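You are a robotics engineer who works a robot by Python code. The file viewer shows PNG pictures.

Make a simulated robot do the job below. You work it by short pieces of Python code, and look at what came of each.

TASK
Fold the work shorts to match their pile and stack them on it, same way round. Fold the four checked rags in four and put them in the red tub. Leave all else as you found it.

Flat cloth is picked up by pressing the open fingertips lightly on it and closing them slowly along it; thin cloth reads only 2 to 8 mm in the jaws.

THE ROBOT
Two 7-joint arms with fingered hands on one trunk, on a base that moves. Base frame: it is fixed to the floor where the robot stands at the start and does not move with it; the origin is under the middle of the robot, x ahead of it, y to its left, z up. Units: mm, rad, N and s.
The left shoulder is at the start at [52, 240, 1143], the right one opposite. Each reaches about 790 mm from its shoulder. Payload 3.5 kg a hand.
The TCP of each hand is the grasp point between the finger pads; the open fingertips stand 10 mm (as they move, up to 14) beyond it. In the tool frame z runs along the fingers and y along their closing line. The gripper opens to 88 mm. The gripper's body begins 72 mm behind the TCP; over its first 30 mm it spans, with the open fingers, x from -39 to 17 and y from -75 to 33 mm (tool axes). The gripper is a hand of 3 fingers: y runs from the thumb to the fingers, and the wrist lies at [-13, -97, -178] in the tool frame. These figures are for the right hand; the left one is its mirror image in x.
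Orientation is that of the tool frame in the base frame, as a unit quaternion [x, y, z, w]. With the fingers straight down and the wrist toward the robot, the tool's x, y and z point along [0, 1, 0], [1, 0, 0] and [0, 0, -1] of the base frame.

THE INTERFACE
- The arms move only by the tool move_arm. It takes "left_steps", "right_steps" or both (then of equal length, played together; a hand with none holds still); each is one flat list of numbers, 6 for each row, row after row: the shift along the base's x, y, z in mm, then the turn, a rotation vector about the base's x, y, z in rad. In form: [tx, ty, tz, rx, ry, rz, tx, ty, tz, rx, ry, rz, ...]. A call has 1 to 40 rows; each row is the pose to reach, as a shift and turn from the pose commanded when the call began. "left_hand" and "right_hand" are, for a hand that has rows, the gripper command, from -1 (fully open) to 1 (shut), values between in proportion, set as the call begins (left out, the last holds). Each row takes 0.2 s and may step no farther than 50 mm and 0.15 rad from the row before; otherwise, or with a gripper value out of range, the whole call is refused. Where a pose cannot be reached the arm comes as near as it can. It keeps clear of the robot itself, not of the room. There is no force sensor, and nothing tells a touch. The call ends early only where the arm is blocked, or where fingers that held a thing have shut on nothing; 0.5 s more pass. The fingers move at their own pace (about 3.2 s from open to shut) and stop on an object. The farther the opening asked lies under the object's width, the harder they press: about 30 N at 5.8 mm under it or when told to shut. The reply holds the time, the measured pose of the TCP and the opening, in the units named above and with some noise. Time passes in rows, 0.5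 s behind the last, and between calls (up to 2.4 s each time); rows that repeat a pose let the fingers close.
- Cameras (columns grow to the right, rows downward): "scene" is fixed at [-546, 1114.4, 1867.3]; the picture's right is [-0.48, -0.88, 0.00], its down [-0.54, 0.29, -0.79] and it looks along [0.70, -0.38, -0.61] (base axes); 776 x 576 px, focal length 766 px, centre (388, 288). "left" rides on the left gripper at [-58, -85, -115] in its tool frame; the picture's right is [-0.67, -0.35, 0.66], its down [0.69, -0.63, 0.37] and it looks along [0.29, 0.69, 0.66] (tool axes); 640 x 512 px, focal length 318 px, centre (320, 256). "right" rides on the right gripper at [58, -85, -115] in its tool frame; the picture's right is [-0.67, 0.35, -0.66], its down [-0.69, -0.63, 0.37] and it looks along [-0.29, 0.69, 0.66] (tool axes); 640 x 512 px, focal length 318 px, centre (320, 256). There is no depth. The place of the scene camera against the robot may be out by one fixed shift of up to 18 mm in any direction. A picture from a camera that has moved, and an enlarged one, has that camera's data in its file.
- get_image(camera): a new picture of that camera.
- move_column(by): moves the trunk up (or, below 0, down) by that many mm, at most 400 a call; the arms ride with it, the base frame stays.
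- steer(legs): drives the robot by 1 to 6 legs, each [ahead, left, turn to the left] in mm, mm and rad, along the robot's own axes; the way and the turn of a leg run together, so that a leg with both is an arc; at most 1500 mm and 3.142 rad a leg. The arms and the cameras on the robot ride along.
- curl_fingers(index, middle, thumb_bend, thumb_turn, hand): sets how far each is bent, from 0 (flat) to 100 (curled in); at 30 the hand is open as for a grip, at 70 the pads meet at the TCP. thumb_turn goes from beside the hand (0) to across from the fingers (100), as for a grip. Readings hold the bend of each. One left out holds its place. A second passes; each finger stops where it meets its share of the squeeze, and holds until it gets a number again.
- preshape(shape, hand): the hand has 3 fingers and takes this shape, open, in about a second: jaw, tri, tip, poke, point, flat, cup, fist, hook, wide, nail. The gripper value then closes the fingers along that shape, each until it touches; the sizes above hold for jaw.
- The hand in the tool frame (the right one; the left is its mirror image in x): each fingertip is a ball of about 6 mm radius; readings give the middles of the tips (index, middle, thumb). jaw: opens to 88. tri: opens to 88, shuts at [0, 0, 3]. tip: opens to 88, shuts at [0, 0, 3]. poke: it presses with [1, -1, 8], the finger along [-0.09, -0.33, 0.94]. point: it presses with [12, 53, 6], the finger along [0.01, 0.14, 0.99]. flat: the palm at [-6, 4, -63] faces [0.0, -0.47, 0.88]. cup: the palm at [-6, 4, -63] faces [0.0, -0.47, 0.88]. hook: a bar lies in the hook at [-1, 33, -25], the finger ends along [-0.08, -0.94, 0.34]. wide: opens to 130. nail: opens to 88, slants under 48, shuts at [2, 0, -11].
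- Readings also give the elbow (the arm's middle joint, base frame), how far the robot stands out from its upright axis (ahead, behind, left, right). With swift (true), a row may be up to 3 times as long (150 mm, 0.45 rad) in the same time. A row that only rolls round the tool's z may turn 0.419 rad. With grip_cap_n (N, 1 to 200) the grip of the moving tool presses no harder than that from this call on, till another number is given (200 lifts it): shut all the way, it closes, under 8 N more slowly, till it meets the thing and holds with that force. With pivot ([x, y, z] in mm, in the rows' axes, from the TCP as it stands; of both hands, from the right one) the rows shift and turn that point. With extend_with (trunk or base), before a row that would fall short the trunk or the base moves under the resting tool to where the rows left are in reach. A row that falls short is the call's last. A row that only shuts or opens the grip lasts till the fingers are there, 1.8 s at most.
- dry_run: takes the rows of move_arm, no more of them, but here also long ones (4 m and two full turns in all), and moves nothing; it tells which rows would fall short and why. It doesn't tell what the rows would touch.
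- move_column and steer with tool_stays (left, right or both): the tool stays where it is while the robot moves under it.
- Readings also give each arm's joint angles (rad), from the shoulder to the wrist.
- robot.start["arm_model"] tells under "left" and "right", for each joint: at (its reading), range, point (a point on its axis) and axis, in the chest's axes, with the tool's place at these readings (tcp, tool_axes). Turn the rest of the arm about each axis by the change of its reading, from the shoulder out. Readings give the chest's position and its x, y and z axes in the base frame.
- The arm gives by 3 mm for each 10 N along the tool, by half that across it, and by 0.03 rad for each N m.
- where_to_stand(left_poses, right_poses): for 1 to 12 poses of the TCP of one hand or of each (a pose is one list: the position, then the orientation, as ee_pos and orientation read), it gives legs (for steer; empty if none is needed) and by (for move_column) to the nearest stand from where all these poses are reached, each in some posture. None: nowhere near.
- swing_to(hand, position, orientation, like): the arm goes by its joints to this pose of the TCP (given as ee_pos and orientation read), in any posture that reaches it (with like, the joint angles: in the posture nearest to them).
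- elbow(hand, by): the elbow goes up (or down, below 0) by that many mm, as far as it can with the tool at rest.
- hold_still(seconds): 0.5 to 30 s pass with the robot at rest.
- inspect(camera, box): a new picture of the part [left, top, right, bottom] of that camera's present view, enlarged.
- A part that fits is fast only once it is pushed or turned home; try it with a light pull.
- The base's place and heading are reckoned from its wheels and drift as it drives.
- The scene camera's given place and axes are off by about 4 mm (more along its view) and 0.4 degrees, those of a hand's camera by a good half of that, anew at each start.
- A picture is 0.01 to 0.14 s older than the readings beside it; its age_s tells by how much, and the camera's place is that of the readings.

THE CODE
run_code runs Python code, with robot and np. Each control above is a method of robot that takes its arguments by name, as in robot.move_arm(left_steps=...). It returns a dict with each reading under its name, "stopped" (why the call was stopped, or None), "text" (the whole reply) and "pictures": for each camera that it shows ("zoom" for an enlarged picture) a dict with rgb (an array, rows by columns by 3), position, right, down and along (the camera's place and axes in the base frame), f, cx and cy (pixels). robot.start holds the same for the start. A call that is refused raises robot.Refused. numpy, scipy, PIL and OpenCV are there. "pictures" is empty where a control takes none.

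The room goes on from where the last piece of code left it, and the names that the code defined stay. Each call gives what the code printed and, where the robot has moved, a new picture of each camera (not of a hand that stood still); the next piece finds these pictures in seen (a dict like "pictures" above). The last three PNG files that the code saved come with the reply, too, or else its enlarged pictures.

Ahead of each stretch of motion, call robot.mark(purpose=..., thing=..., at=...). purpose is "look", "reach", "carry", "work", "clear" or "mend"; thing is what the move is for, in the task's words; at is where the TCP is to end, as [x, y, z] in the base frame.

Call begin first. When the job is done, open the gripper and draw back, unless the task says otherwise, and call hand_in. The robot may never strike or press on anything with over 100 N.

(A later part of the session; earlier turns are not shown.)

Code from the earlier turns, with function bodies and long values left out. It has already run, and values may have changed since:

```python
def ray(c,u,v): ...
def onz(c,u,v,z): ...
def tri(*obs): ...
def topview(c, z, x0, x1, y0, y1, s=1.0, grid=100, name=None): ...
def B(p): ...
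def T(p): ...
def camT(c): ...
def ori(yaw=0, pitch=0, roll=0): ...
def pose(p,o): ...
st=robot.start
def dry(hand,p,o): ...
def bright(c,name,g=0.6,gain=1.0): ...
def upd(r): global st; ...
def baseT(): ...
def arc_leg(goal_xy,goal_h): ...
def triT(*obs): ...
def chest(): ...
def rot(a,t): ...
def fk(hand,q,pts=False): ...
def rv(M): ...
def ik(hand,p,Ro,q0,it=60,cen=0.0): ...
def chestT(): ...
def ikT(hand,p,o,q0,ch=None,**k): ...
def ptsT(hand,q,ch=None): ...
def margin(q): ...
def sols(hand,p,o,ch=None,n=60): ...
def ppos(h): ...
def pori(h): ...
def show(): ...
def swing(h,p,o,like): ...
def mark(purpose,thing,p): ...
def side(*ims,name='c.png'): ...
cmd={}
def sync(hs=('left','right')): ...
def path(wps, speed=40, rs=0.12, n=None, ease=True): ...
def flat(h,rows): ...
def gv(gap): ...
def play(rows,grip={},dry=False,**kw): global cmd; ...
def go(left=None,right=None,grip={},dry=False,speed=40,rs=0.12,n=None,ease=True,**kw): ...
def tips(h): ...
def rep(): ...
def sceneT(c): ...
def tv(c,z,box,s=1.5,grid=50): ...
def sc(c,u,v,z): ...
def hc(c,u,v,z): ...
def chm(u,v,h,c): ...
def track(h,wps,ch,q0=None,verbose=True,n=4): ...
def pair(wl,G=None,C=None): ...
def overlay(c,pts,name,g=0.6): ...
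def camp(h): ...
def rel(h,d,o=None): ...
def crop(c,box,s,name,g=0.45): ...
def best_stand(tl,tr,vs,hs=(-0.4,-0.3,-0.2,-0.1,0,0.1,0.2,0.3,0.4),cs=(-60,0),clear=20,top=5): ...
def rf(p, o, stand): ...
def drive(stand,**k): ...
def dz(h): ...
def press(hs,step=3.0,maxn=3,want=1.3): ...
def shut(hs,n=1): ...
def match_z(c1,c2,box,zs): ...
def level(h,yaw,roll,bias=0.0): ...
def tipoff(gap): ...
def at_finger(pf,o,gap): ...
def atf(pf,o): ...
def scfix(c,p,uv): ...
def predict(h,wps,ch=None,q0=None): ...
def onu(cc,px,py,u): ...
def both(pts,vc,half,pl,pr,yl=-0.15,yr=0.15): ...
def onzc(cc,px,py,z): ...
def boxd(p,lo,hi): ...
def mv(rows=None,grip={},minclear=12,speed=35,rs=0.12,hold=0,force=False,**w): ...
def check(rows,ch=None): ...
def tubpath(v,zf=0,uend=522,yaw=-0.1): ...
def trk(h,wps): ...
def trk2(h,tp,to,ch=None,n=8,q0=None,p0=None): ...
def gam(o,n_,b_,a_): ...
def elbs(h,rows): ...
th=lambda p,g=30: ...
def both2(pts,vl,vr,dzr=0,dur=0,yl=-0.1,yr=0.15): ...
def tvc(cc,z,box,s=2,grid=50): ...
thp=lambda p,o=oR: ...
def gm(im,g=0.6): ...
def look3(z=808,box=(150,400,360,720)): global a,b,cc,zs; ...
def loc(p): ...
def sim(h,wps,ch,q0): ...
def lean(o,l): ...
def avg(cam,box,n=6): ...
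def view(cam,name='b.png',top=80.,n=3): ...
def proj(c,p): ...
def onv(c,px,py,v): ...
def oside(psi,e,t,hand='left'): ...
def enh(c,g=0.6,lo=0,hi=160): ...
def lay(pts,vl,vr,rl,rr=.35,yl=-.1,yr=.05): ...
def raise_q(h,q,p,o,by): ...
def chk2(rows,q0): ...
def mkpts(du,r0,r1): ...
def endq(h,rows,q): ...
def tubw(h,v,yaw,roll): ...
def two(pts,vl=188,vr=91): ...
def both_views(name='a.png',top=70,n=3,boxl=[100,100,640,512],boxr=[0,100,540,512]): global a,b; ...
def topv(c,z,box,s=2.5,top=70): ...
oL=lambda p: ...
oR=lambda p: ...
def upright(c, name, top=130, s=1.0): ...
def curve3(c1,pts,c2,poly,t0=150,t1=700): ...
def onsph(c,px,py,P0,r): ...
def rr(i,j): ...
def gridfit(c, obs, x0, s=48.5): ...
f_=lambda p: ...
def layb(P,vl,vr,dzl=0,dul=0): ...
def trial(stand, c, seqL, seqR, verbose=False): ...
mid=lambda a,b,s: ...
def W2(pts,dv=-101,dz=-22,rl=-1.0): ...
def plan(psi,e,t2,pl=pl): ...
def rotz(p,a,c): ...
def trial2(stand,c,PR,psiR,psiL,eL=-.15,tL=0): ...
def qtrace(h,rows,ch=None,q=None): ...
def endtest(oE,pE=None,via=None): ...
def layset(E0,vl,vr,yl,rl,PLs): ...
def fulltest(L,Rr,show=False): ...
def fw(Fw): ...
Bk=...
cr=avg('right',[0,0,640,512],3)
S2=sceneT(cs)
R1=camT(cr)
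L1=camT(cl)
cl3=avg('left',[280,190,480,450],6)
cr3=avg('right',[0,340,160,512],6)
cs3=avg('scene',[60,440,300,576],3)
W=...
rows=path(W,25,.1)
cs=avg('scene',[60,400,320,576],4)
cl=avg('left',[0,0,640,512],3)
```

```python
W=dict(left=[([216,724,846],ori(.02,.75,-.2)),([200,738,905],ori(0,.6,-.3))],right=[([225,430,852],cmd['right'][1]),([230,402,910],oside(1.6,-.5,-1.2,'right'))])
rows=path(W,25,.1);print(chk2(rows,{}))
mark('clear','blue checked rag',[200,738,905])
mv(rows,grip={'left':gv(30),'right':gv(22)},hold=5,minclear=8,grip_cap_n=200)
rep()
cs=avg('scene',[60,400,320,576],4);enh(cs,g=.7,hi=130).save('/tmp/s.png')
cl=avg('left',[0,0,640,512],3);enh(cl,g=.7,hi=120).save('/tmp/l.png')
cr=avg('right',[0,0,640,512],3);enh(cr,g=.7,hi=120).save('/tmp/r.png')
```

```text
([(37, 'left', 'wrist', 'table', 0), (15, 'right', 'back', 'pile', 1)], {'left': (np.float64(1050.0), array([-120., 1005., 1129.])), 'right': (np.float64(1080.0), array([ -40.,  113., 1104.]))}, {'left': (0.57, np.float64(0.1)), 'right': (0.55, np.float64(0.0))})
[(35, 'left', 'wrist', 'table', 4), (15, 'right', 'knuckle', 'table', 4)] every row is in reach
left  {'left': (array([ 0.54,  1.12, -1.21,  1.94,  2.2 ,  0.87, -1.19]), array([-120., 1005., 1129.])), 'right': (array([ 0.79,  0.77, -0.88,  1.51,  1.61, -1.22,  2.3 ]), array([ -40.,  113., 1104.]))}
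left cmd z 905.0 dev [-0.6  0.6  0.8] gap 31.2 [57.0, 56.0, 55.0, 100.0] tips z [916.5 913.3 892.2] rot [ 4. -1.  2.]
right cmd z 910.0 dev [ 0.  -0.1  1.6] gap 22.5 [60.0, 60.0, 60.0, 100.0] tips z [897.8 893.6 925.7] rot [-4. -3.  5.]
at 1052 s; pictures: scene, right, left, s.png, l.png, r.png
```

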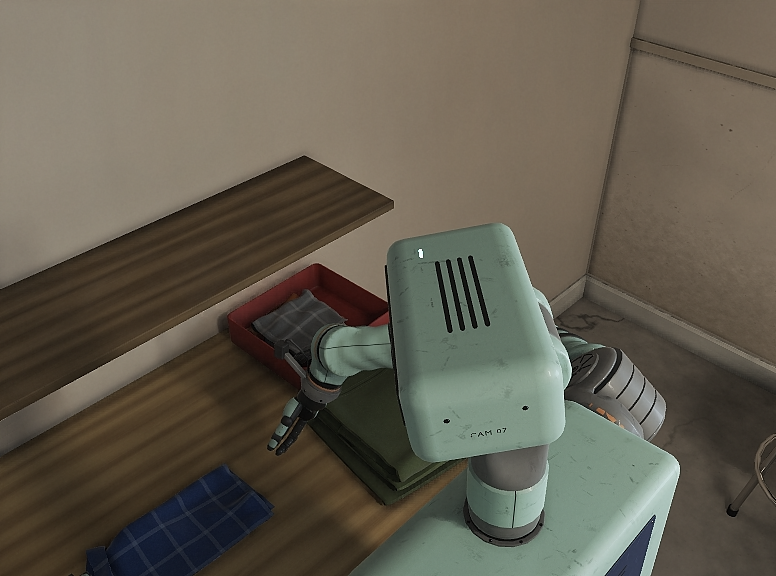

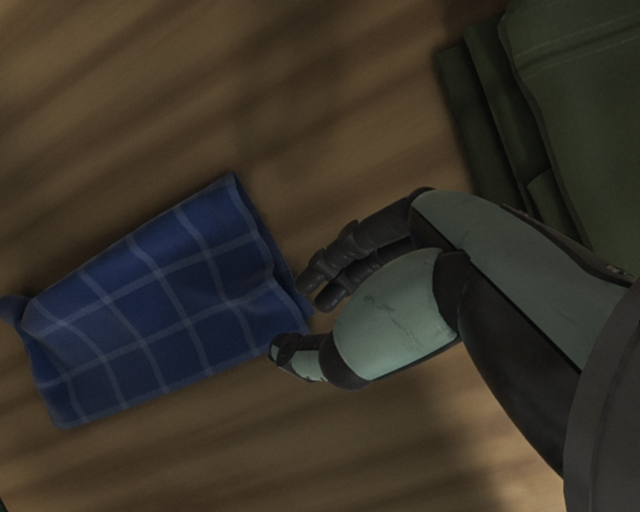

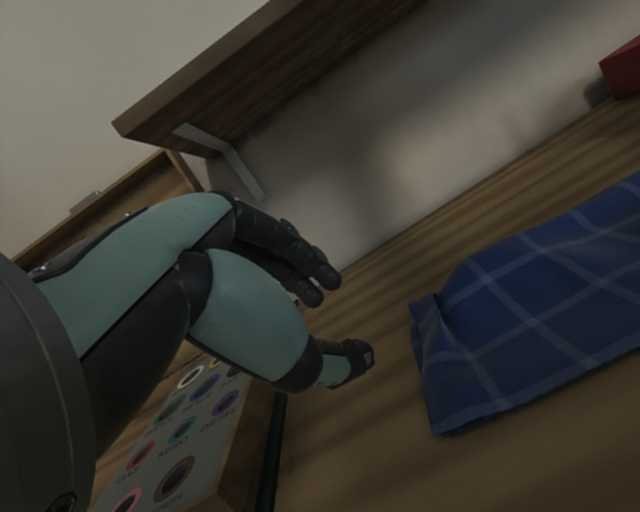

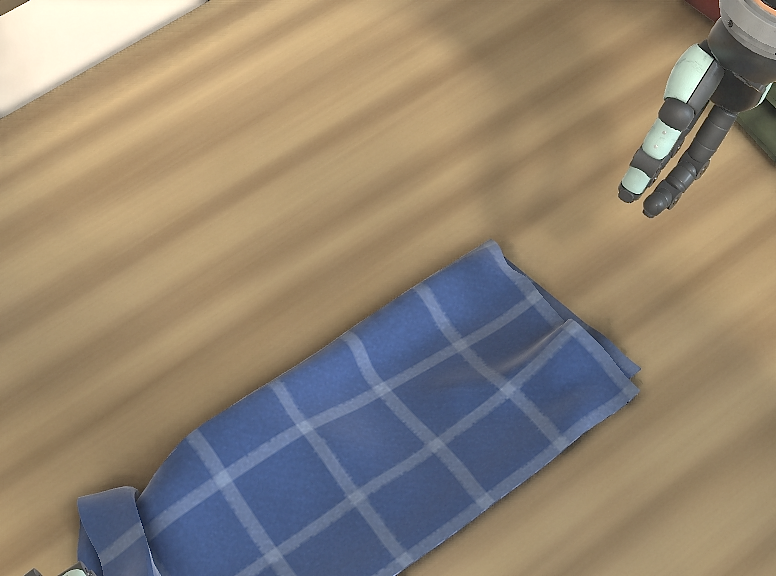

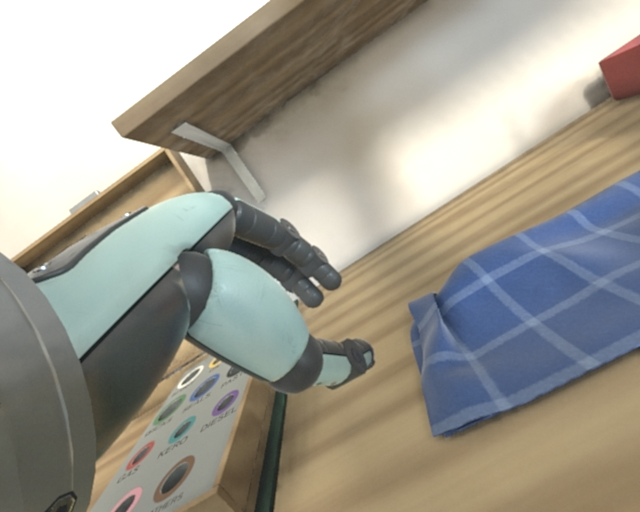

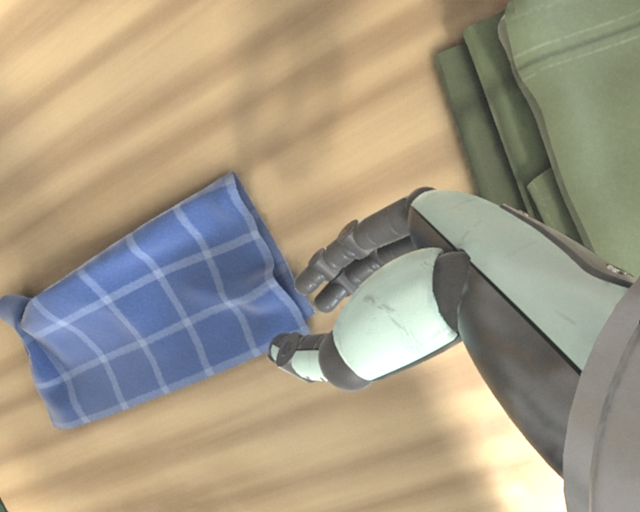

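```python
S2=sceneT(cs);S2['position']=S2['position']+np.array([5,-9,9.]);R1=camT(cr)
S0,e=scfix(cs,tips('right')[2],(627,193));print(e)
print('M',tri((S2,494,241),(R1,232,171)),tri((S0,494,241),(R1,232,171)),[onz(R1,232,171,z).round() for z in(812,820)])
print('fold',[onz(R1,*px,818).round() for px in[(175,207),(128,236),(85,266)]])
print('B',onz(R1,313,311,804).round(),'A',onz(R1,311,331,807).round(),onz(S2,638,389,807).round(),'hump',tri((S2,570,319),(R1,272,279)))
cr3=avg('right',[170,150,340,350],6);enh(cr3,g=.6,hi=110).save('/tmp/r.png')
pM=np.array([326,450,812.5]);oM=ori(-.7,0,0)
for c in(100,0,-50):
    print(c,[(q.round(2).tolist(),ptsT('left',q,chm(-278,518,0,c))[3].round().tolist()) for q in sols('left',pM,oM,chm(-278,518,0,c))[:4]])
```

```text
[  2.73 -14.91   8.96]
M (array([345.1, 438.7, 802.6]), [1.6, 1.6]) (array([341.1, 435.5, 808. ]), [3.8, 3.8]) [array([343., 436., 812.]), array([340., 434., 820.])]
fold [array([341., 492., 818.]), array([342., 544., 818.]), array([340., 598., 818.])]
B [212. 434. 804.] A [199. 443. 807.] [198. 444. 807.] hump (array([252.6, 446.9, 820.2]), [0.8, 0.8])
100 []
0 [([1.12, 0.11, -0.69, 0.97, 0.96, -1.18, 0.43], [44.0, 712.0, 990.0]), ([1.77, 0.23, -2.1, 0.98, 1.85, -0.36, 0.62], [92.0, 693.0, 1149.0]), ([1.02, -0.09, -0.27, 0.96, 0.69, -1.31, 0.23], [16.0, 672.0, 965.0]), ([1.8, 0.21, -2.18, 0.98, -1.36, 0.32, -2.73], [91.0, 685.0, 1155.0])]
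-50 [([1.6, 0.45, -1.42, 1.26, 1.37, -0.93, 0.87], [117.0, 764.0, 1053.0]), ([1.91, 0.42, -1.94, 1.26, 1.56, -0.54, 0.93], [120.0, 730.0, 1131.0]), ([1.2, 0.22, -0.7, 1.24, 1.06, -1.41, 0.65], [76.0, 736.0, 939.0]), ([1.81, 0.45, -1.77, 1.26, -1.99, 0.67, -2.56], [122.0, 745.0, 1108.0])]
at 1052 s; pictures: r.png
```

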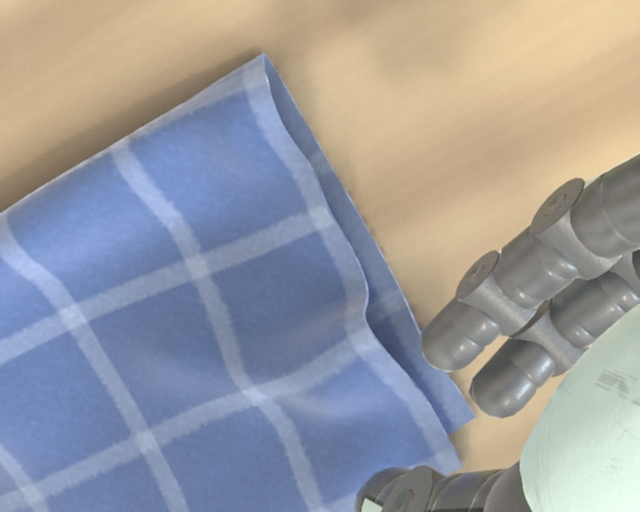

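```python
mark('reach','blue checked rag',[326,450,860])
r=upd(robot.move_column(by=-110,tool_stays='both'));sync();print(r['stopped'],chestT()[0],np.round(st['left_joint angles'],2),np.round(st['right_joint angles'],2))
oM=ori(-.7,0,0)
for via in [None,ori(-.2,.5,-.5),ori(-.4,.5,-.4),ori(-.1,.3,-.6),ori(-.3,.35,-.35),ori(-.5,.6,-.2)]:
    wp=([([255,620,915],via)] if via is not None else [])+[([328,455,862],oM)]
    rw=path(dict(left=wp),35,.1)['left'];tr=qtrace('left',rw)
    print(max(x[1] for x in tr),[(float(x[0][4]),float(x[0][5])) for x in tr][::1],tr[-1][2])
```

```text
None [-259.97  519.96 1138.3 ] [ 0.73  1.44 -1.13  2.37  2.48  1.04 -1.39] [ 1.    1.02 -0.82  1.87  1.79 -1.39  2.61]
21.8 [(2.56, 1.02), (2.71, 1.01), (2.86, 1.01), (2.86, 0.98), (2.86, 0.9), (2.86, 0.75), (2.86, 0.59), (2.86, 0.4), (2.86, 0.19), (2.86, -0.04), (2.86, -0.17)] [  82.  657. 1222.]
1.3 [(2.54, 0.98), (2.66, 0.88), (2.77, 0.77), (2.86, 0.65), (2.86, 0.62), (2.86, 0.62), (2.86, 0.58), (2.86, 0.49), (2.86, 0.38), (2.86, 0.24), (2.86, 0.09), (2.86, -0.08), (2.86, -0.17)] [  82.  657. 1222.]
0.1 [(2.53, 0.97), (2.64, 0.84), (2.75, 0.72), (2.86, 0.6), (2.86, 0.47), (2.86, 0.43), (2.86, 0.45), (2.86, 0.42), (2.86, 0.36), (2.86, 0.26), (2.86, 0.12), (2.86, -0.06), (2.86, -0.17)] [  82.  657. 1222.]
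4.1 [(2.57, 0.99), (2.74, 0.91), (2.86, 0.83), (2.86, 0.73), (2.86, 0.61), (2.86, 0.57), (2.86, 0.53), (2.86, 0.46), (2.86, 0.38), (2.86, 0.28), (2.86, 0.17), (2.86, 0.05), (2.86, -0.09), (2.86, -0.17)] [  82.  657. 1222.]
5.2 [(2.57, 0.99), (2.76, 0.91), (2.86, 0.83), (2.86, 0.73), (2.86, 0.61), (2.86, 0.56), (2.86, 0.48), (2.86, 0.38), (2.86, 0.25), (2.86, 0.11), (2.86, -0.07), (2.86, -0.17)] [  82.  657. 1222.]
0.9 [(2.52, 0.98), (2.6, 0.88), (2.68, 0.77), (2.75, 0.66), (2.83, 0.55), (2.86, 0.59), (2.86, 0.58), (2.86, 0.5), (2.86, 0.37), (2.86, 0.19), (2.86, -0.04), (2.86, -0.17)] [  82.  657. 1222.]
at 1054 s; pictures: scene
```

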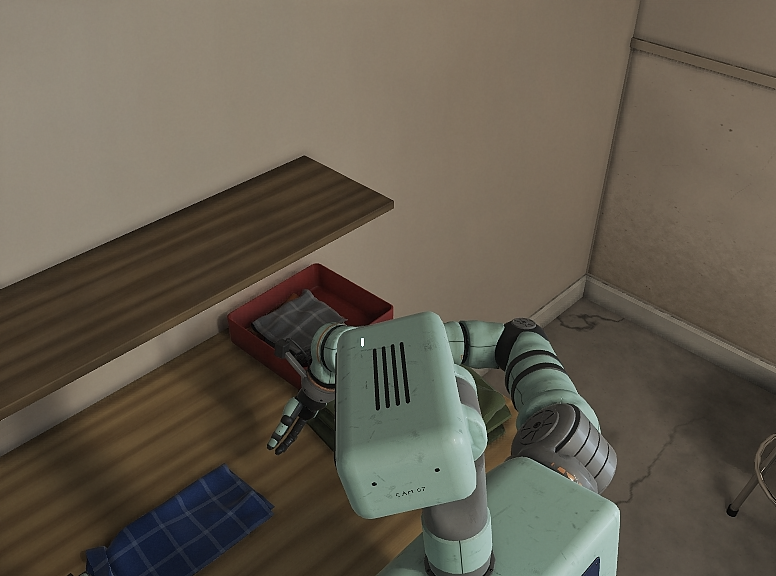

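```python
q0=np.array(st['left_joint angles']);pA=np.array([328,452,885.])
qg,e_,a_=ikT('left',pA,oM,np.array([1.5,.4,-1.35,1.2,1.45,-.9,.8]),None);print(qg.round(2),e_,ptsT('left',qg)[3].round())
cp,cR=chestT()
for s in np.linspace(0,1,9):
    q=q0+(qg-q0)*s;t_,Rr_=fk('left',q)[:2];print((cR@t_+cp).round(),(cR@Rr_)[:,2].round(2),ptsT('left',q)[3].round(),ptsT('left',q)[5].round(),(cR@(t_+Rr_@np.array([-58,-92,-122]))+cp).round())
```

```text
[ 1.56  0.43 -1.36  1.17  1.45 -0.97  0.76] 0.017326029474756963 [ 102.  758. 1108.]
[198. 738. 910.] [ 0.55 -0.29 -0.79] [-100. 1037. 1101.] [ 23. 802. 992.] [ 46. 718. 968.]
[230. 677. 932.] [ 0.54 -0.51 -0.67] [ -68. 1019. 1081.] [ 66. 785. 984.] [ 73. 695. 973.]
[246. 617. 943.] [ 0.43 -0.66 -0.61] [ -34.  995. 1067.] [108. 761. 980.] [ 96. 672. 977.]
[252. 563. 943.] [ 0.28 -0.73 -0.62] [  -1.  966. 1060.] [147. 732. 982.] [117. 647. 979.]
[254. 517. 930.] [ 0.12 -0.71 -0.69] [  30.  931. 1059.] [182. 697. 990.] [137. 619. 982.]
[260. 483. 911.] [-0.  -0.6 -0.8] [  57.  892. 1064.] [ 212.  658. 1002.] [159. 587. 986.]
[274. 462. 891.] [-0.06 -0.43 -0.9 ] [  79.  849. 1075.] [ 236.  616. 1018.] [180. 550. 992.]
[297. 452. 880.] [-0.06 -0.22 -0.97] [  94.  804. 1090.] [ 253.  570. 1039.] [200. 509. 999.]
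[328. 452. 885.] [ 0.  0. -1.] [ 102.  758. 1108.] [ 262.  524. 1063.] [ 220.  467. 1007.]
at 1054 s; pictures: none, as the robot has not moved
```

```python
mark('reach','blue checked rag',pA)
r=swing('left',pA,oM,qg);sync(['left']);print(r['stopped'],np.round(st['left_joint angles'],2),ppos('left'))
cl=avg('left',[200,150,640,512],4);enh(cl,g=.7,hi=110).save('/tmp/l.png')
cr=avg('right',[100,60,420,380],4);enh(cr,g=.7,hi=110).save('/tmp/r.png')
```

```text
None [ 1.54  0.43 -1.33  1.2   1.43 -1.    0.78] [327.65 450.67 885.2 ]
at 1057 s; pictures: scene, left, l.png, r.png
```

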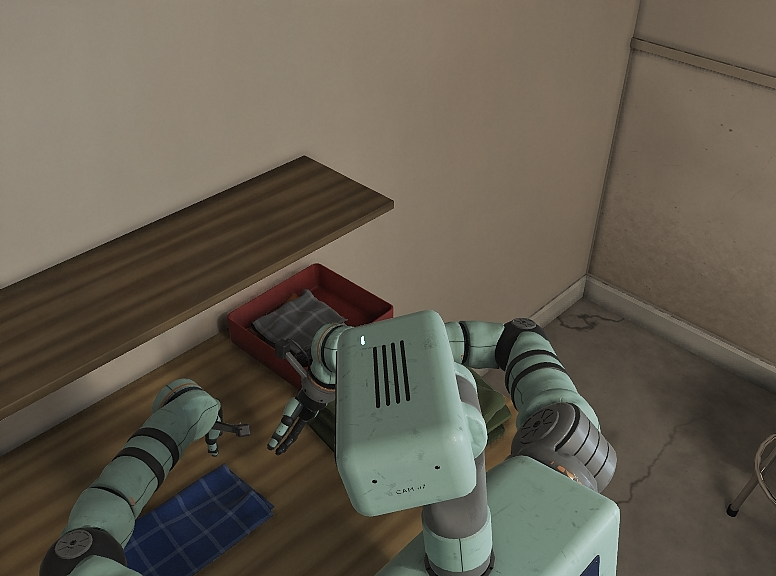

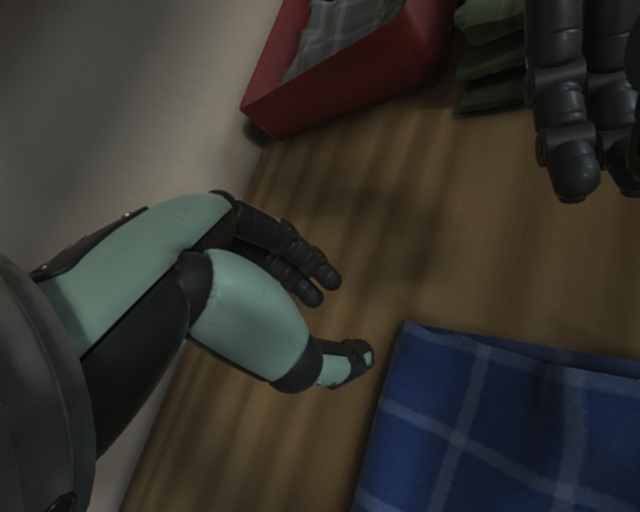

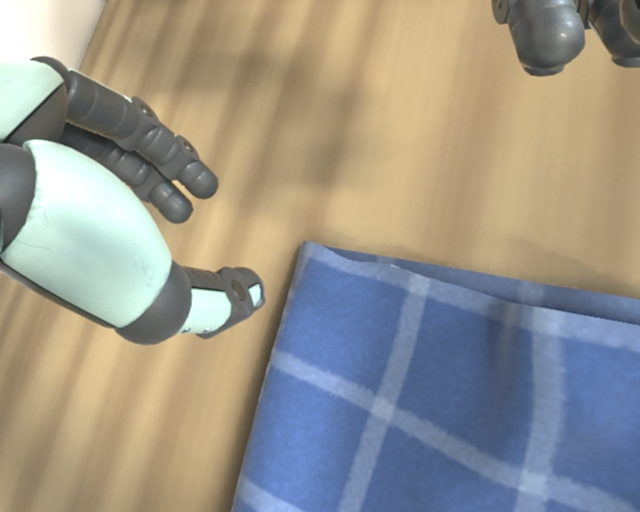

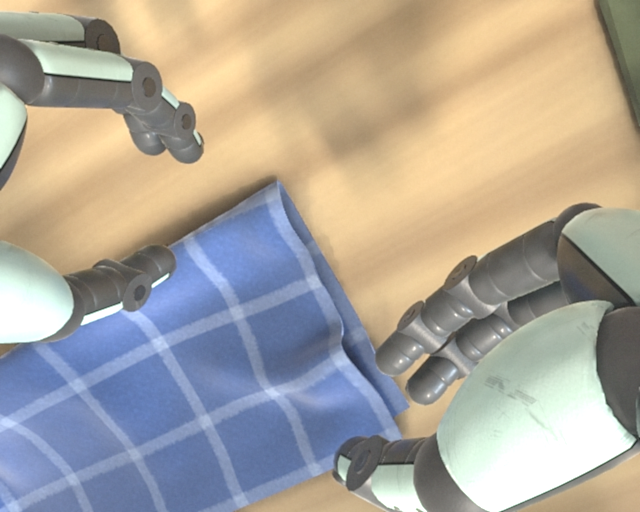

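```python
L1=camT(cl);R1=camT(cr)
M,er=tri((L1,305,242),(R1,278,178));print(M,er,tri((L1,419,283),(R1,313,282)),tri((L1,383,408),(R1,236,312)))
oM=ori(-.72,0,0);dy=oM.apply([0,1,0])
pM=np.array([M[0],M[1],0])-15*dy;pM[2]=812.5;print(pM)
mark('reach','blue checked rag',pM)
mv(left=[(pM+[0,0,30],oM),(pM,oM)],grip={'left':gv(41)},speed=14,minclear=8)
rep();print(tips('left'))
cl=avg('left',[230,200,480,420],4);enh(cl,g=.7,hi=110).save('/tmp/l.png')
cr=avg('right',[100,60,420,380],4);enh(cr,g=.7,hi=110).save('/tmp/r.png')
```

```text
[342.8 436.7 802.2] [3.1, 3.1] (array([286.4, 443.9, 810.7]), [2.6, 2.6]) (array([293.3, 492. , 805.8]), [3.0, 3.0])
[331.52 446.59 812.5 ]
left cmd z 812.5 dev [ 0.6  0.6 -0.1] gap 39.9 [52.0, 52.0, 53.0, 100.0] tips z [809.8 808.  810.5] rot [1. 4. 2.]
right cmd z 912.8 dev [ 0.6 -1.2 -1.5] gap 22.5 [60.0, 60.0, 60.0, 100.0] tips z [897.5 893.3 925.4] rot [ 3. -0.  1.]
[[348.16 427.05 809.81]
 [357.52 437.33 807.98]
 [312.47 465.54 810.5 ]]
at 1059 s; pictures: scene, left, l.png, r.png
```

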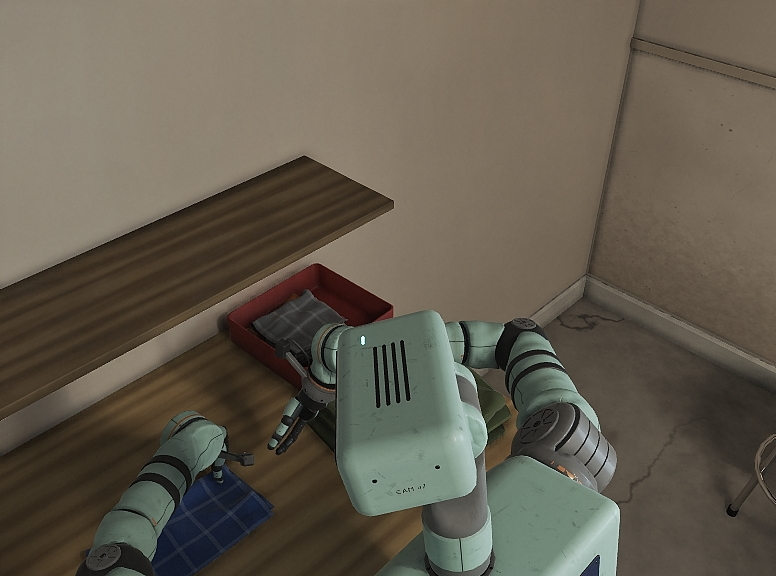

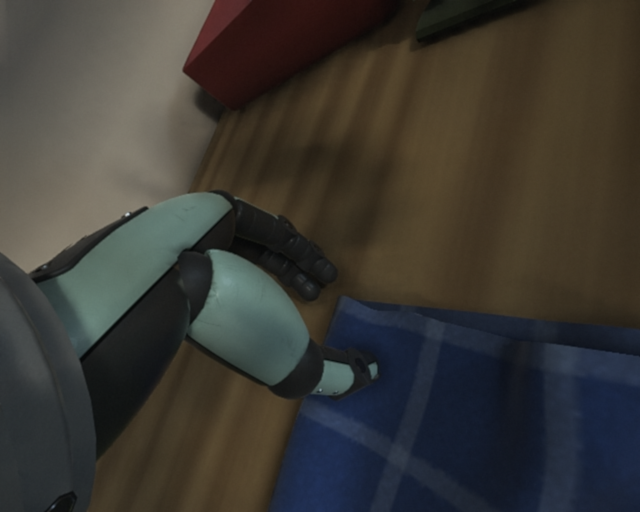

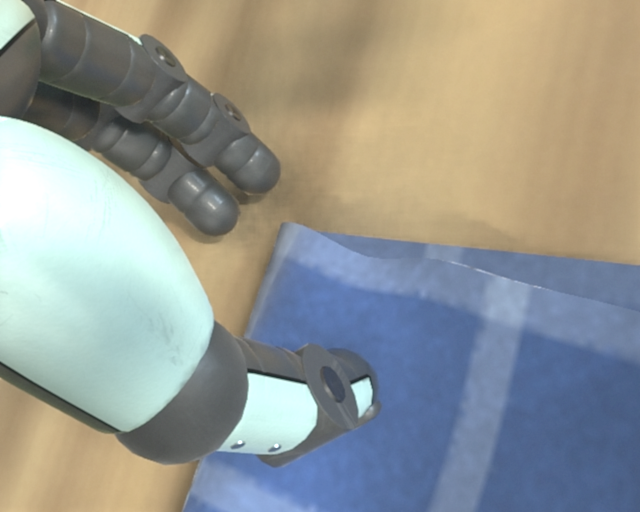

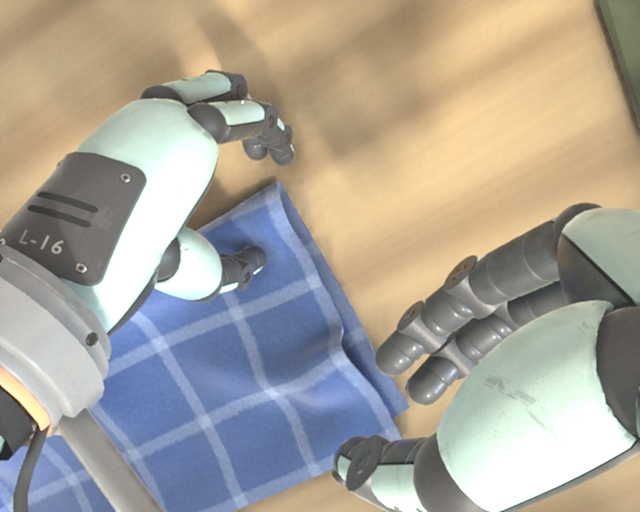

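```python
play({'left':[cmd['left']]},{'left':1})
rep();print(tips('left'))
cl=avg('left',[230,200,480,420],4);enh(cl,g=.7,hi=110).save('/tmp/l.png')
cr=avg('right',[130,90,350,310],4);enh(cr,g=.7,hi=110).save('/tmp/r.png')
```

```text
left cmd z 812.5 dev [0.5 1.2 0.5] gap 0.0 [70.0, 71.0, 69.0, 100.0] tips z [809.7 808.6 809.1] rot [1. 4. 2.]
right cmd z 912.8 dev [ 0.4 -1.  -1.5] gap 22.5 [60.0, 60.0, 60.0, 100.0] tips z [897.5 893.3 925.4] rot [ 3. -0.  1.]
[[330.09 443.8  809.71]
 [338.45 455.21 808.58]
 [324.7  454.2  809.14]]
at 1061 s; pictures: scene, left, l.png, r.png
```

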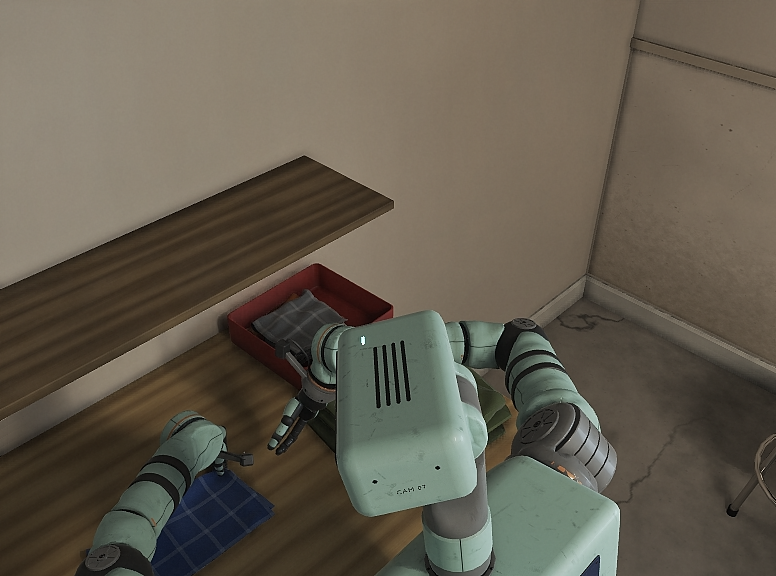

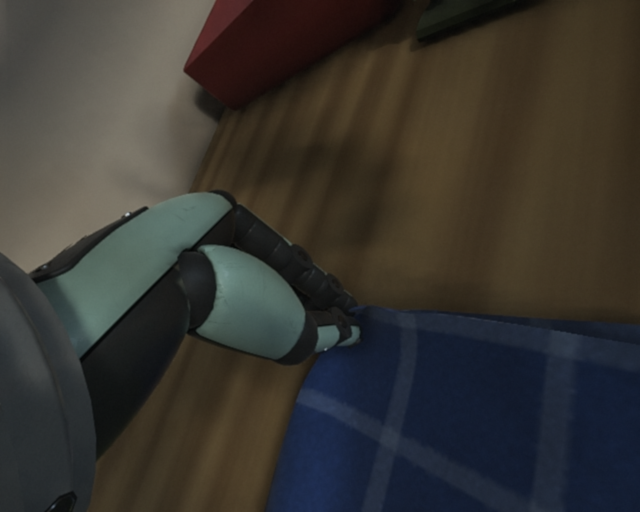

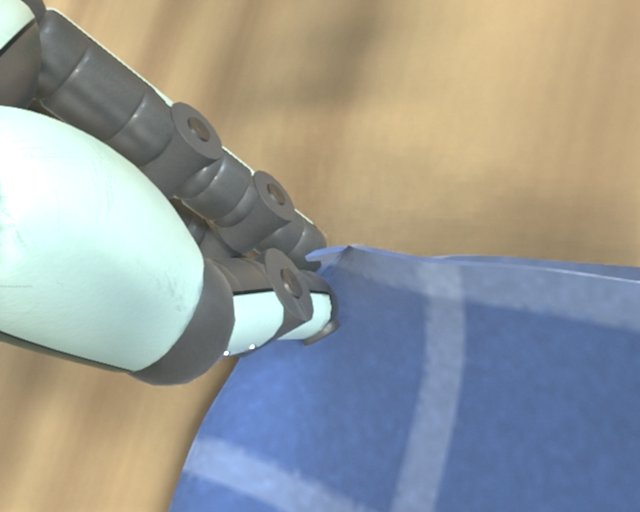

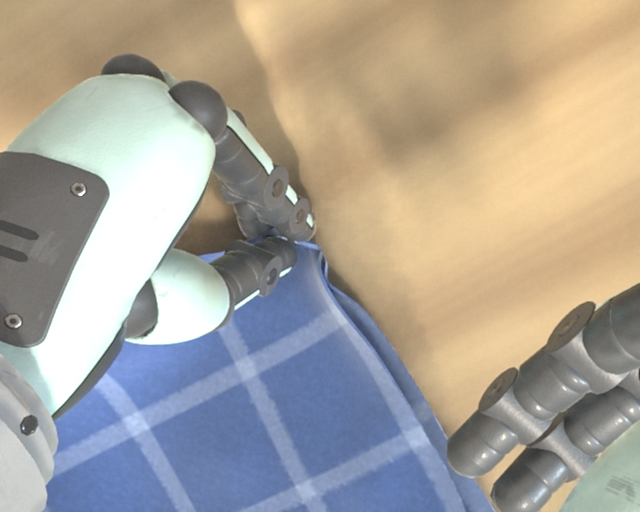

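```python
oRg=oside(1.6,-.38,-.65,'right')
W=dict(left=[([325,444,850],oM),([305,442,900],ori(-.72,0,-.15))],right=[([232,400,905],mid(cmd['right'][1],oRg,.5)),([232,398,890],oRg)])
rows=path(W,18,.1);print(chk2(rows,{}))
mark('work','blue checked rag',[305,442,900])
play({'left':[rel('left',[0,0,6])]},grip_cap_n=14)
rows=path(W,18,.1)
mv(rows,grip={'right':gv(36)},minclear=8)
rep()
cl=avg('left',[200,150,640,512],4);enh(cl,g=.7,hi=110).save('/tmp/l.png')
cr=avg('right',[60,40,460,440],4);enh(cr,g=.7,hi=110).save('/tmp/r.png')
cs=avg('scene',[150,400,310,560],4);enh(cs,g=.7,hi=130).save('/tmp/s.png')
```

```text
([(57, 'left', 'knuckle', 'table', 0), (24, 'right', 'knuckle', 'pile', 6)], {'left': (np.float64(1064.0), array([ 100.,  774., 1100.])), 'right': (np.float64(989.0), array([-63.,  58., 989.]))}, {'left': (0.72, np.float64(0.0)), 'right': (0.43, np.float64(0.0))})
[(62, 'left', 'knuckle', 'table', 0), (24, 'right', 'knuckle', 'pile', 6)] every row is in reach
left  {'left': (array([ 1.51,  0.47, -1.26,  1.26,  1.55, -0.99,  0.74]), array([ 101.,  774., 1100.])), 'right': (array([ 0.67,  0.97, -0.64,  1.9 ,  1.44, -0.91,  1.95]), array([-63.,  58., 989.]))}
left cmd z 900.0 dev [0.4 1.7 0.3] gap 0.0 [70.0, 72.0, 70.0, 100.0] tips z [899.1 895.5 896.7] rot [ 4. -3. -0.]
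right cmd z 890.0 dev [ 0.4  0.1 -2.2] gap 36.0 [53.0, 54.0, 54.0, 100.0] tips z [875.7 866.6 901.7] rot [ 4.  4. -6.]
at 1065 s; pictures: scene, right, left, l.png, r.png, s.png
```

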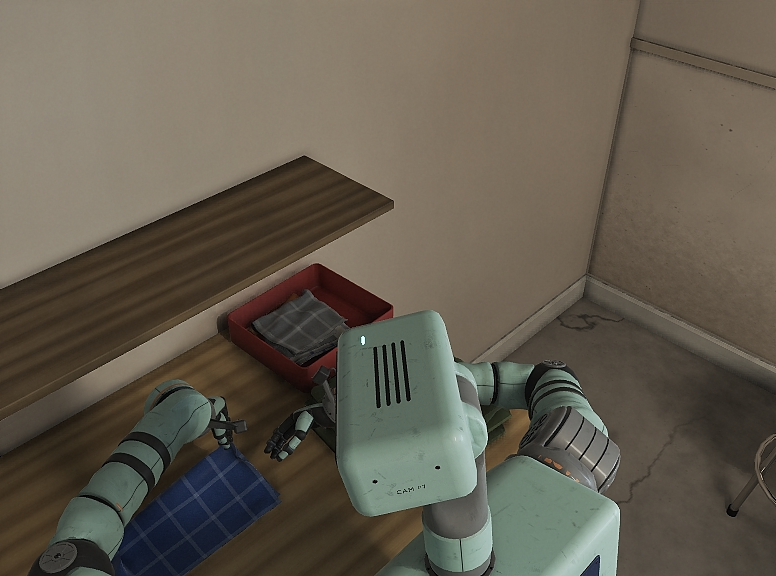

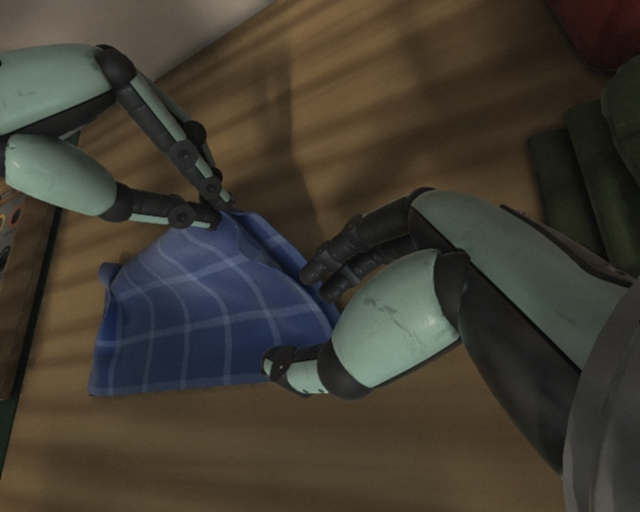

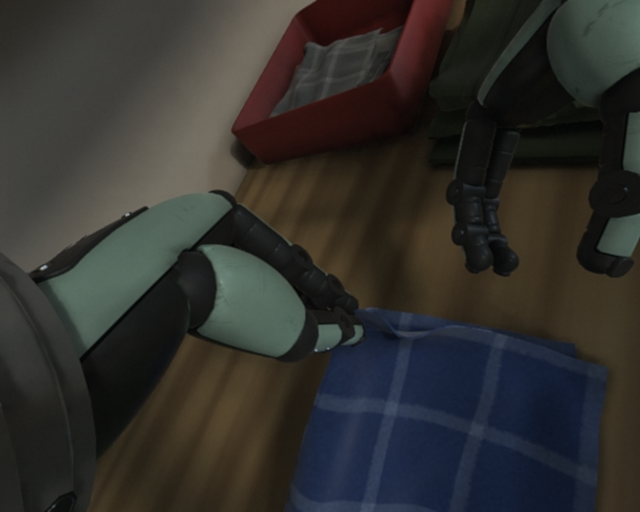

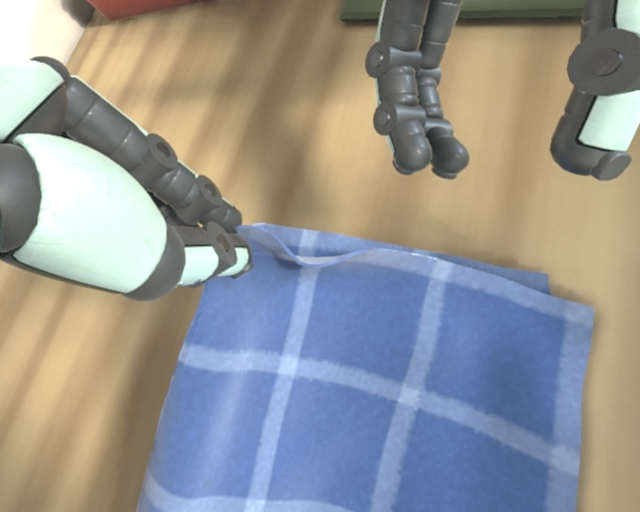

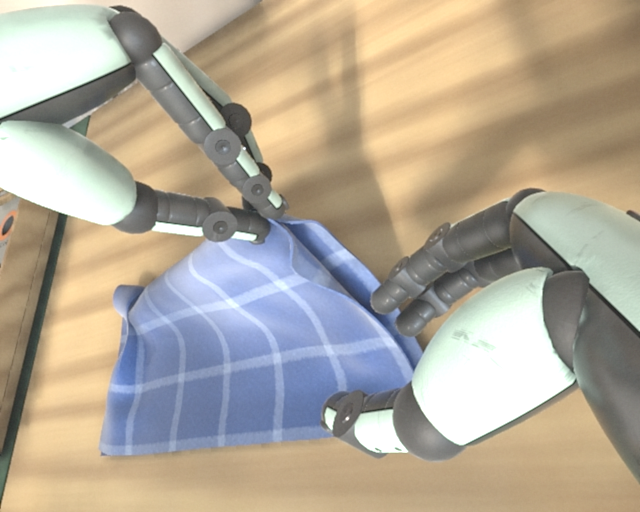

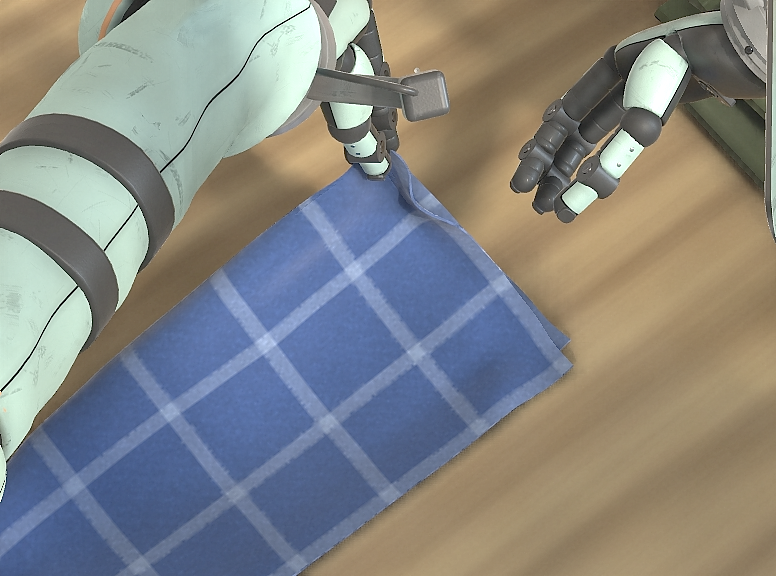

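```python
L1=camT(cl);R1=camT(cr);S0,e=scfix(cs,tips('right')[2],(566,212));print(e)
for nm,a,b in[('A',(595,308),(572,369)),('B',(548,274),(571,341)),('e97',(440,266),(501,287)),('i97',(410,398),(415,352)),('i48',(288,365),(352,269)),('near48',(565,460),(480,424))]:
    print(nm,tri((L1,*a),(S0,*b)))
print('i97',tri((L1,410,398),(R1,327,352)),'i48',tri((L1,288,365),(R1,281,285)),'e97',tri((L1,440,266),(R1,389,340)))
```

```text
[  4.38 -12.67   8.99]
A (array([203.8, 419.1, 809.4]), [0.1, 0.1])
B (array([217.2, 409.6, 808.6]), [0.3, 0.3])
e97 (array([248.7, 422. , 832.1]), [1.1, 1.1])
i97 (array([253.1, 469.6, 822.9]), [0.8, 0.8])
i48 (array([287.6, 474.3, 855.3]), [1.7, 1.7])
near48 (array([208.8, 469. , 811.2]), [0.6, 0.6])
i97 (array([253.5, 468.8, 822.6]), [0.8, 0.8]) i48 (array([286.9, 473.1, 856.8]), [1.3, 1.3]) e97 (array([249.2, 421.3, 834. ]), [1.0, 1.0])
at 1065 s; pictures: none, as the robot has not moved
```

```python
mark('work','blue checked rag',[320,440,934])
mv(left=[([320,440,934],ori(-.75,-.05,-.25))],speed=14)
rep()
cl=avg('left',[250,200,640,512],4);enh(cl,g=.7,hi=110).save('/tmp/l.png')
cr=avg('right',[100,100,440,440],4);enh(cr,g=.7,hi=110).save('/tmp/r.png')
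cs=avg('scene',[150,400,310,560],4);enh(cs,g=.7,hi=130).save('/tmp/s.png')
```

```text
[(26, 'left', 'wrist', 'shelf', 3)] every row is in reach
left  {'left': (array([ 1.56,  0.43, -1.18,  1.07,  1.83, -1.09,  0.55]), array([ 103.,  756., 1113.]))}
left cmd z 934.0 dev [0.1 1.6 0. ] gap 0.0 [70.0, 72.0, 70.0, 100.0] tips z [933.4 928.5 930.7] rot [-3. -3. -4.]
right cmd z 890.0 dev [ 0.6 -0.1 -1.8] gap 36.0 [53.0, 54.0, 54.0, 100.0] tips z [876.2 867.  902. ] rot [ 3.  1. -6.]
at 1066 s; pictures: scene, left, l.png, r.png, s.png
```

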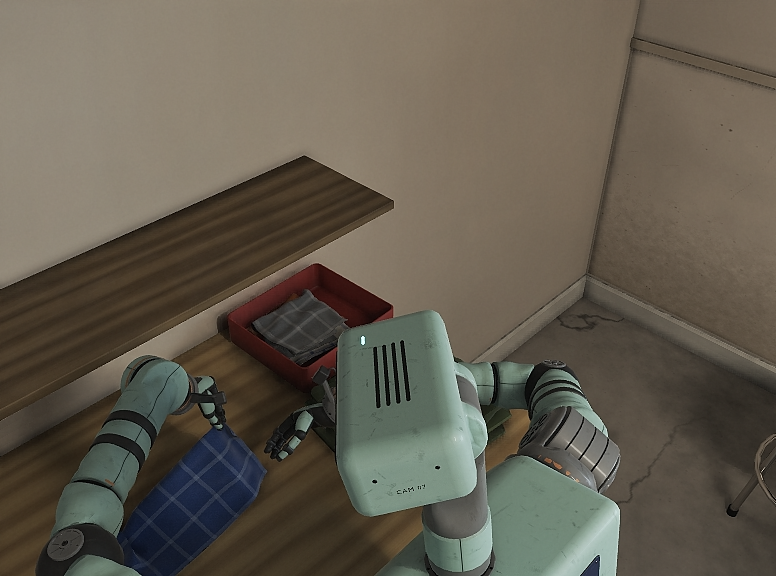

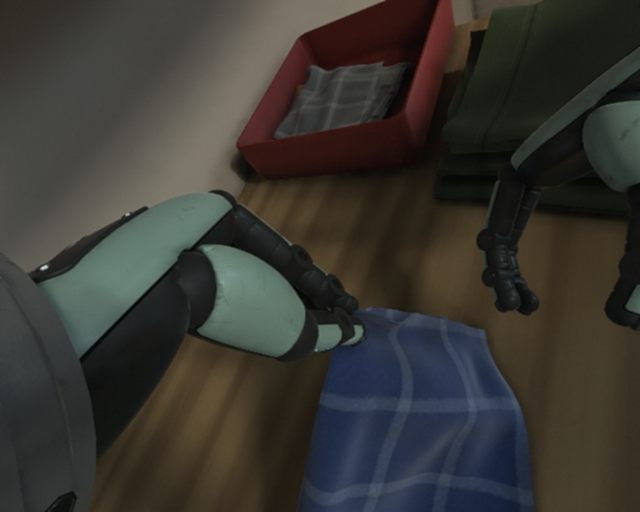

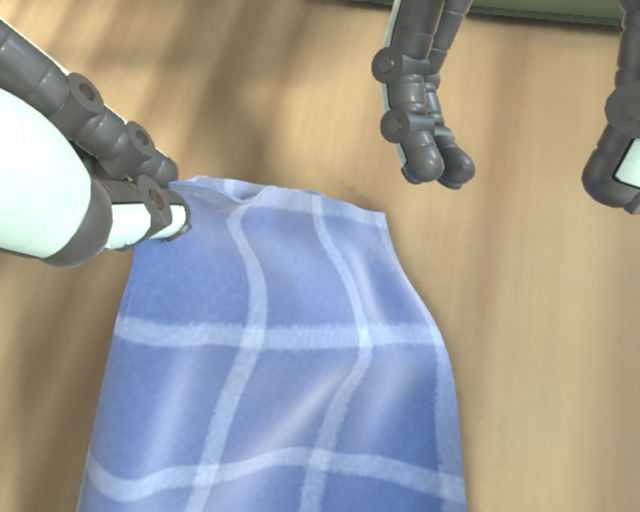

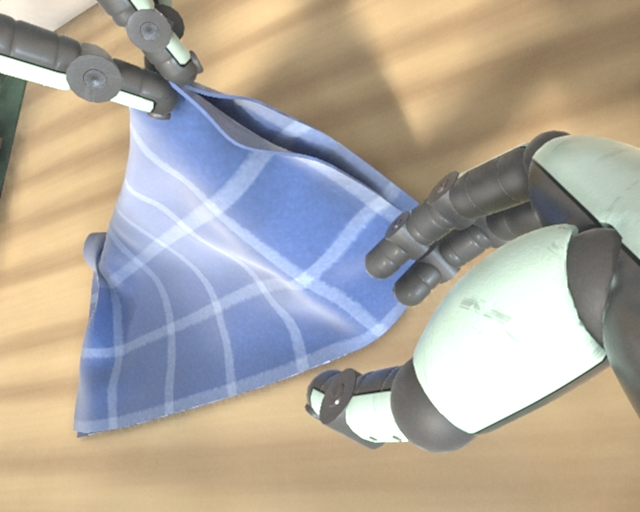

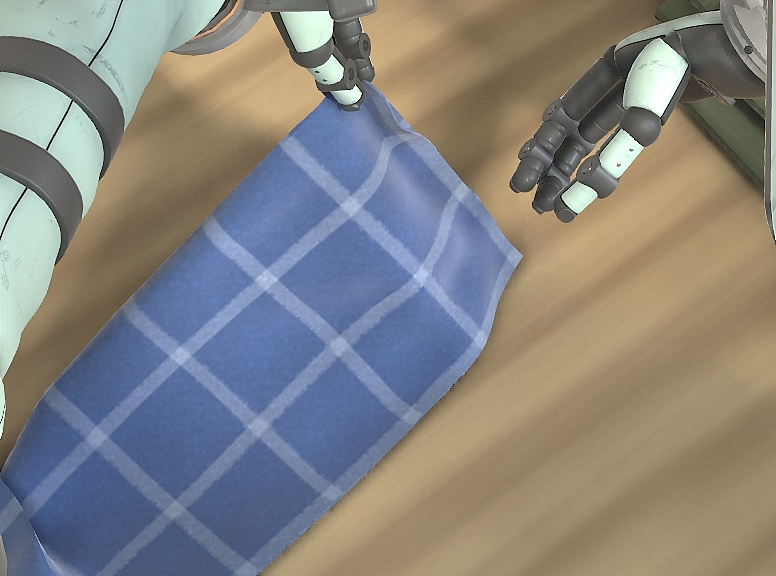

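```python
L1=camT(cl);R1=camT(cr);S0,e=scfix(cs,tips('right')[2],(566,212));print(e)
PT={}
for nm,a,b in[('A',(385,213),(522,257)),('e97',(317,198),(466,187)),('i97',(364,338),(422,274)),('i48',(254,337),(352,205)),('near48',(440,335),(483,340))]:
    PT[nm]=tri((L1,*a),(S0,*b))[0];print(nm,tri((L1,*a),(S0,*b)))
print('i97',tri((L1,364,338),(R1,303,282)),'e97',tri((L1,317,198),(R1,382,203)),tri((S0,466,187),(R1,382,203)))
n=np.cross(PT['e97']-PT['i97'],PT['A']-PT['e97']);print('normal',(n/np.linalg.norm(n)).round(2),'inward',((PT['i97']-PT['e97'])/48).round(2),'edge dir',((PT['A']-PT['e97'])/48).round(2))
```

```text
[  4.64 -12.86   9.26]
A (array([269. , 396.9, 814.6]), [0.6, 0.6])
e97 (array([287.4, 410.5, 861.1]), [0.3, 0.3])
i97 (array([265.1, 453.3, 854.5]), [0.0, 0.0])
i48 (array([290.1, 467.4, 893.6]), [0.9, 0.9])
near48 (array([244.4, 439.5, 812.7]), [0.1, 0.1])
i97 (array([266. , 452.8, 851.8]), [0.7, 0.7]) e97 (array([289.8, 407.8, 855. ]), [1.1, 1.1]) (array([291.7, 408. , 854.7]), [0.5, 0.5])
normal [ 0.83  0.36 -0.43] inward [-0.46  0.89 -0.14] edge dir [-0.38 -0.28 -0.97]
at 1066 s; pictures: none, as the robot has not moved
```

```python
mark('work','blue checked rag',[314,448,964])
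mv(left=[([314,448,964],ori(-.8,-.08,-.3))],right=[([262,378,902],oside(1.85,-.3,-.5,'right'))],speed=14,rs=.08,minclear=6)
rep()
cl=avg('left',[250,200,640,512],4);enh(cl,g=.7,hi=110).save('/tmp/l.png')
cr=avg('right',[100,100,440,440],4);enh(cr,g=.7,hi=110).save('/tmp/r.png')
cs=avg('scene',[150,380,310,540],4);enh(cs,g=.7,hi=130).save('/tmp/s.png')
```

```text
[(19, 'left', 'wrist', 'shelf', 5), (24, 'right', 'knuckle', 'pile', 0)] every row is in reach
left  {'left': (array([ 1.58,  0.45, -1.13,  1.05,  1.96, -1.21,  0.5 ]), array([ 104.,  761., 1125.])), 'right': (array([ 0.73,  0.88, -0.55,  1.55,  2.06, -1.02,  1.14]), array([-42.,  78., 983.]))}
left cmd z 964.0 dev [0.2 1.4 0.5] gap 0.0 [70.0, 72.0, 70.0, 100.0] tips z [964.1 958.7 961.6] rot [ 3. -1.  3.]
right cmd z 902.0 dev [ 0.2  0.2 -1.5] gap 36.0 [53.0, 54.0, 54.0, 100.0] tips z [891.8 881.2 911.9] rot [ 2. -0. -4.]
at 1068 s; pictures: scene, right, left, l.png, r.png, s.png
```

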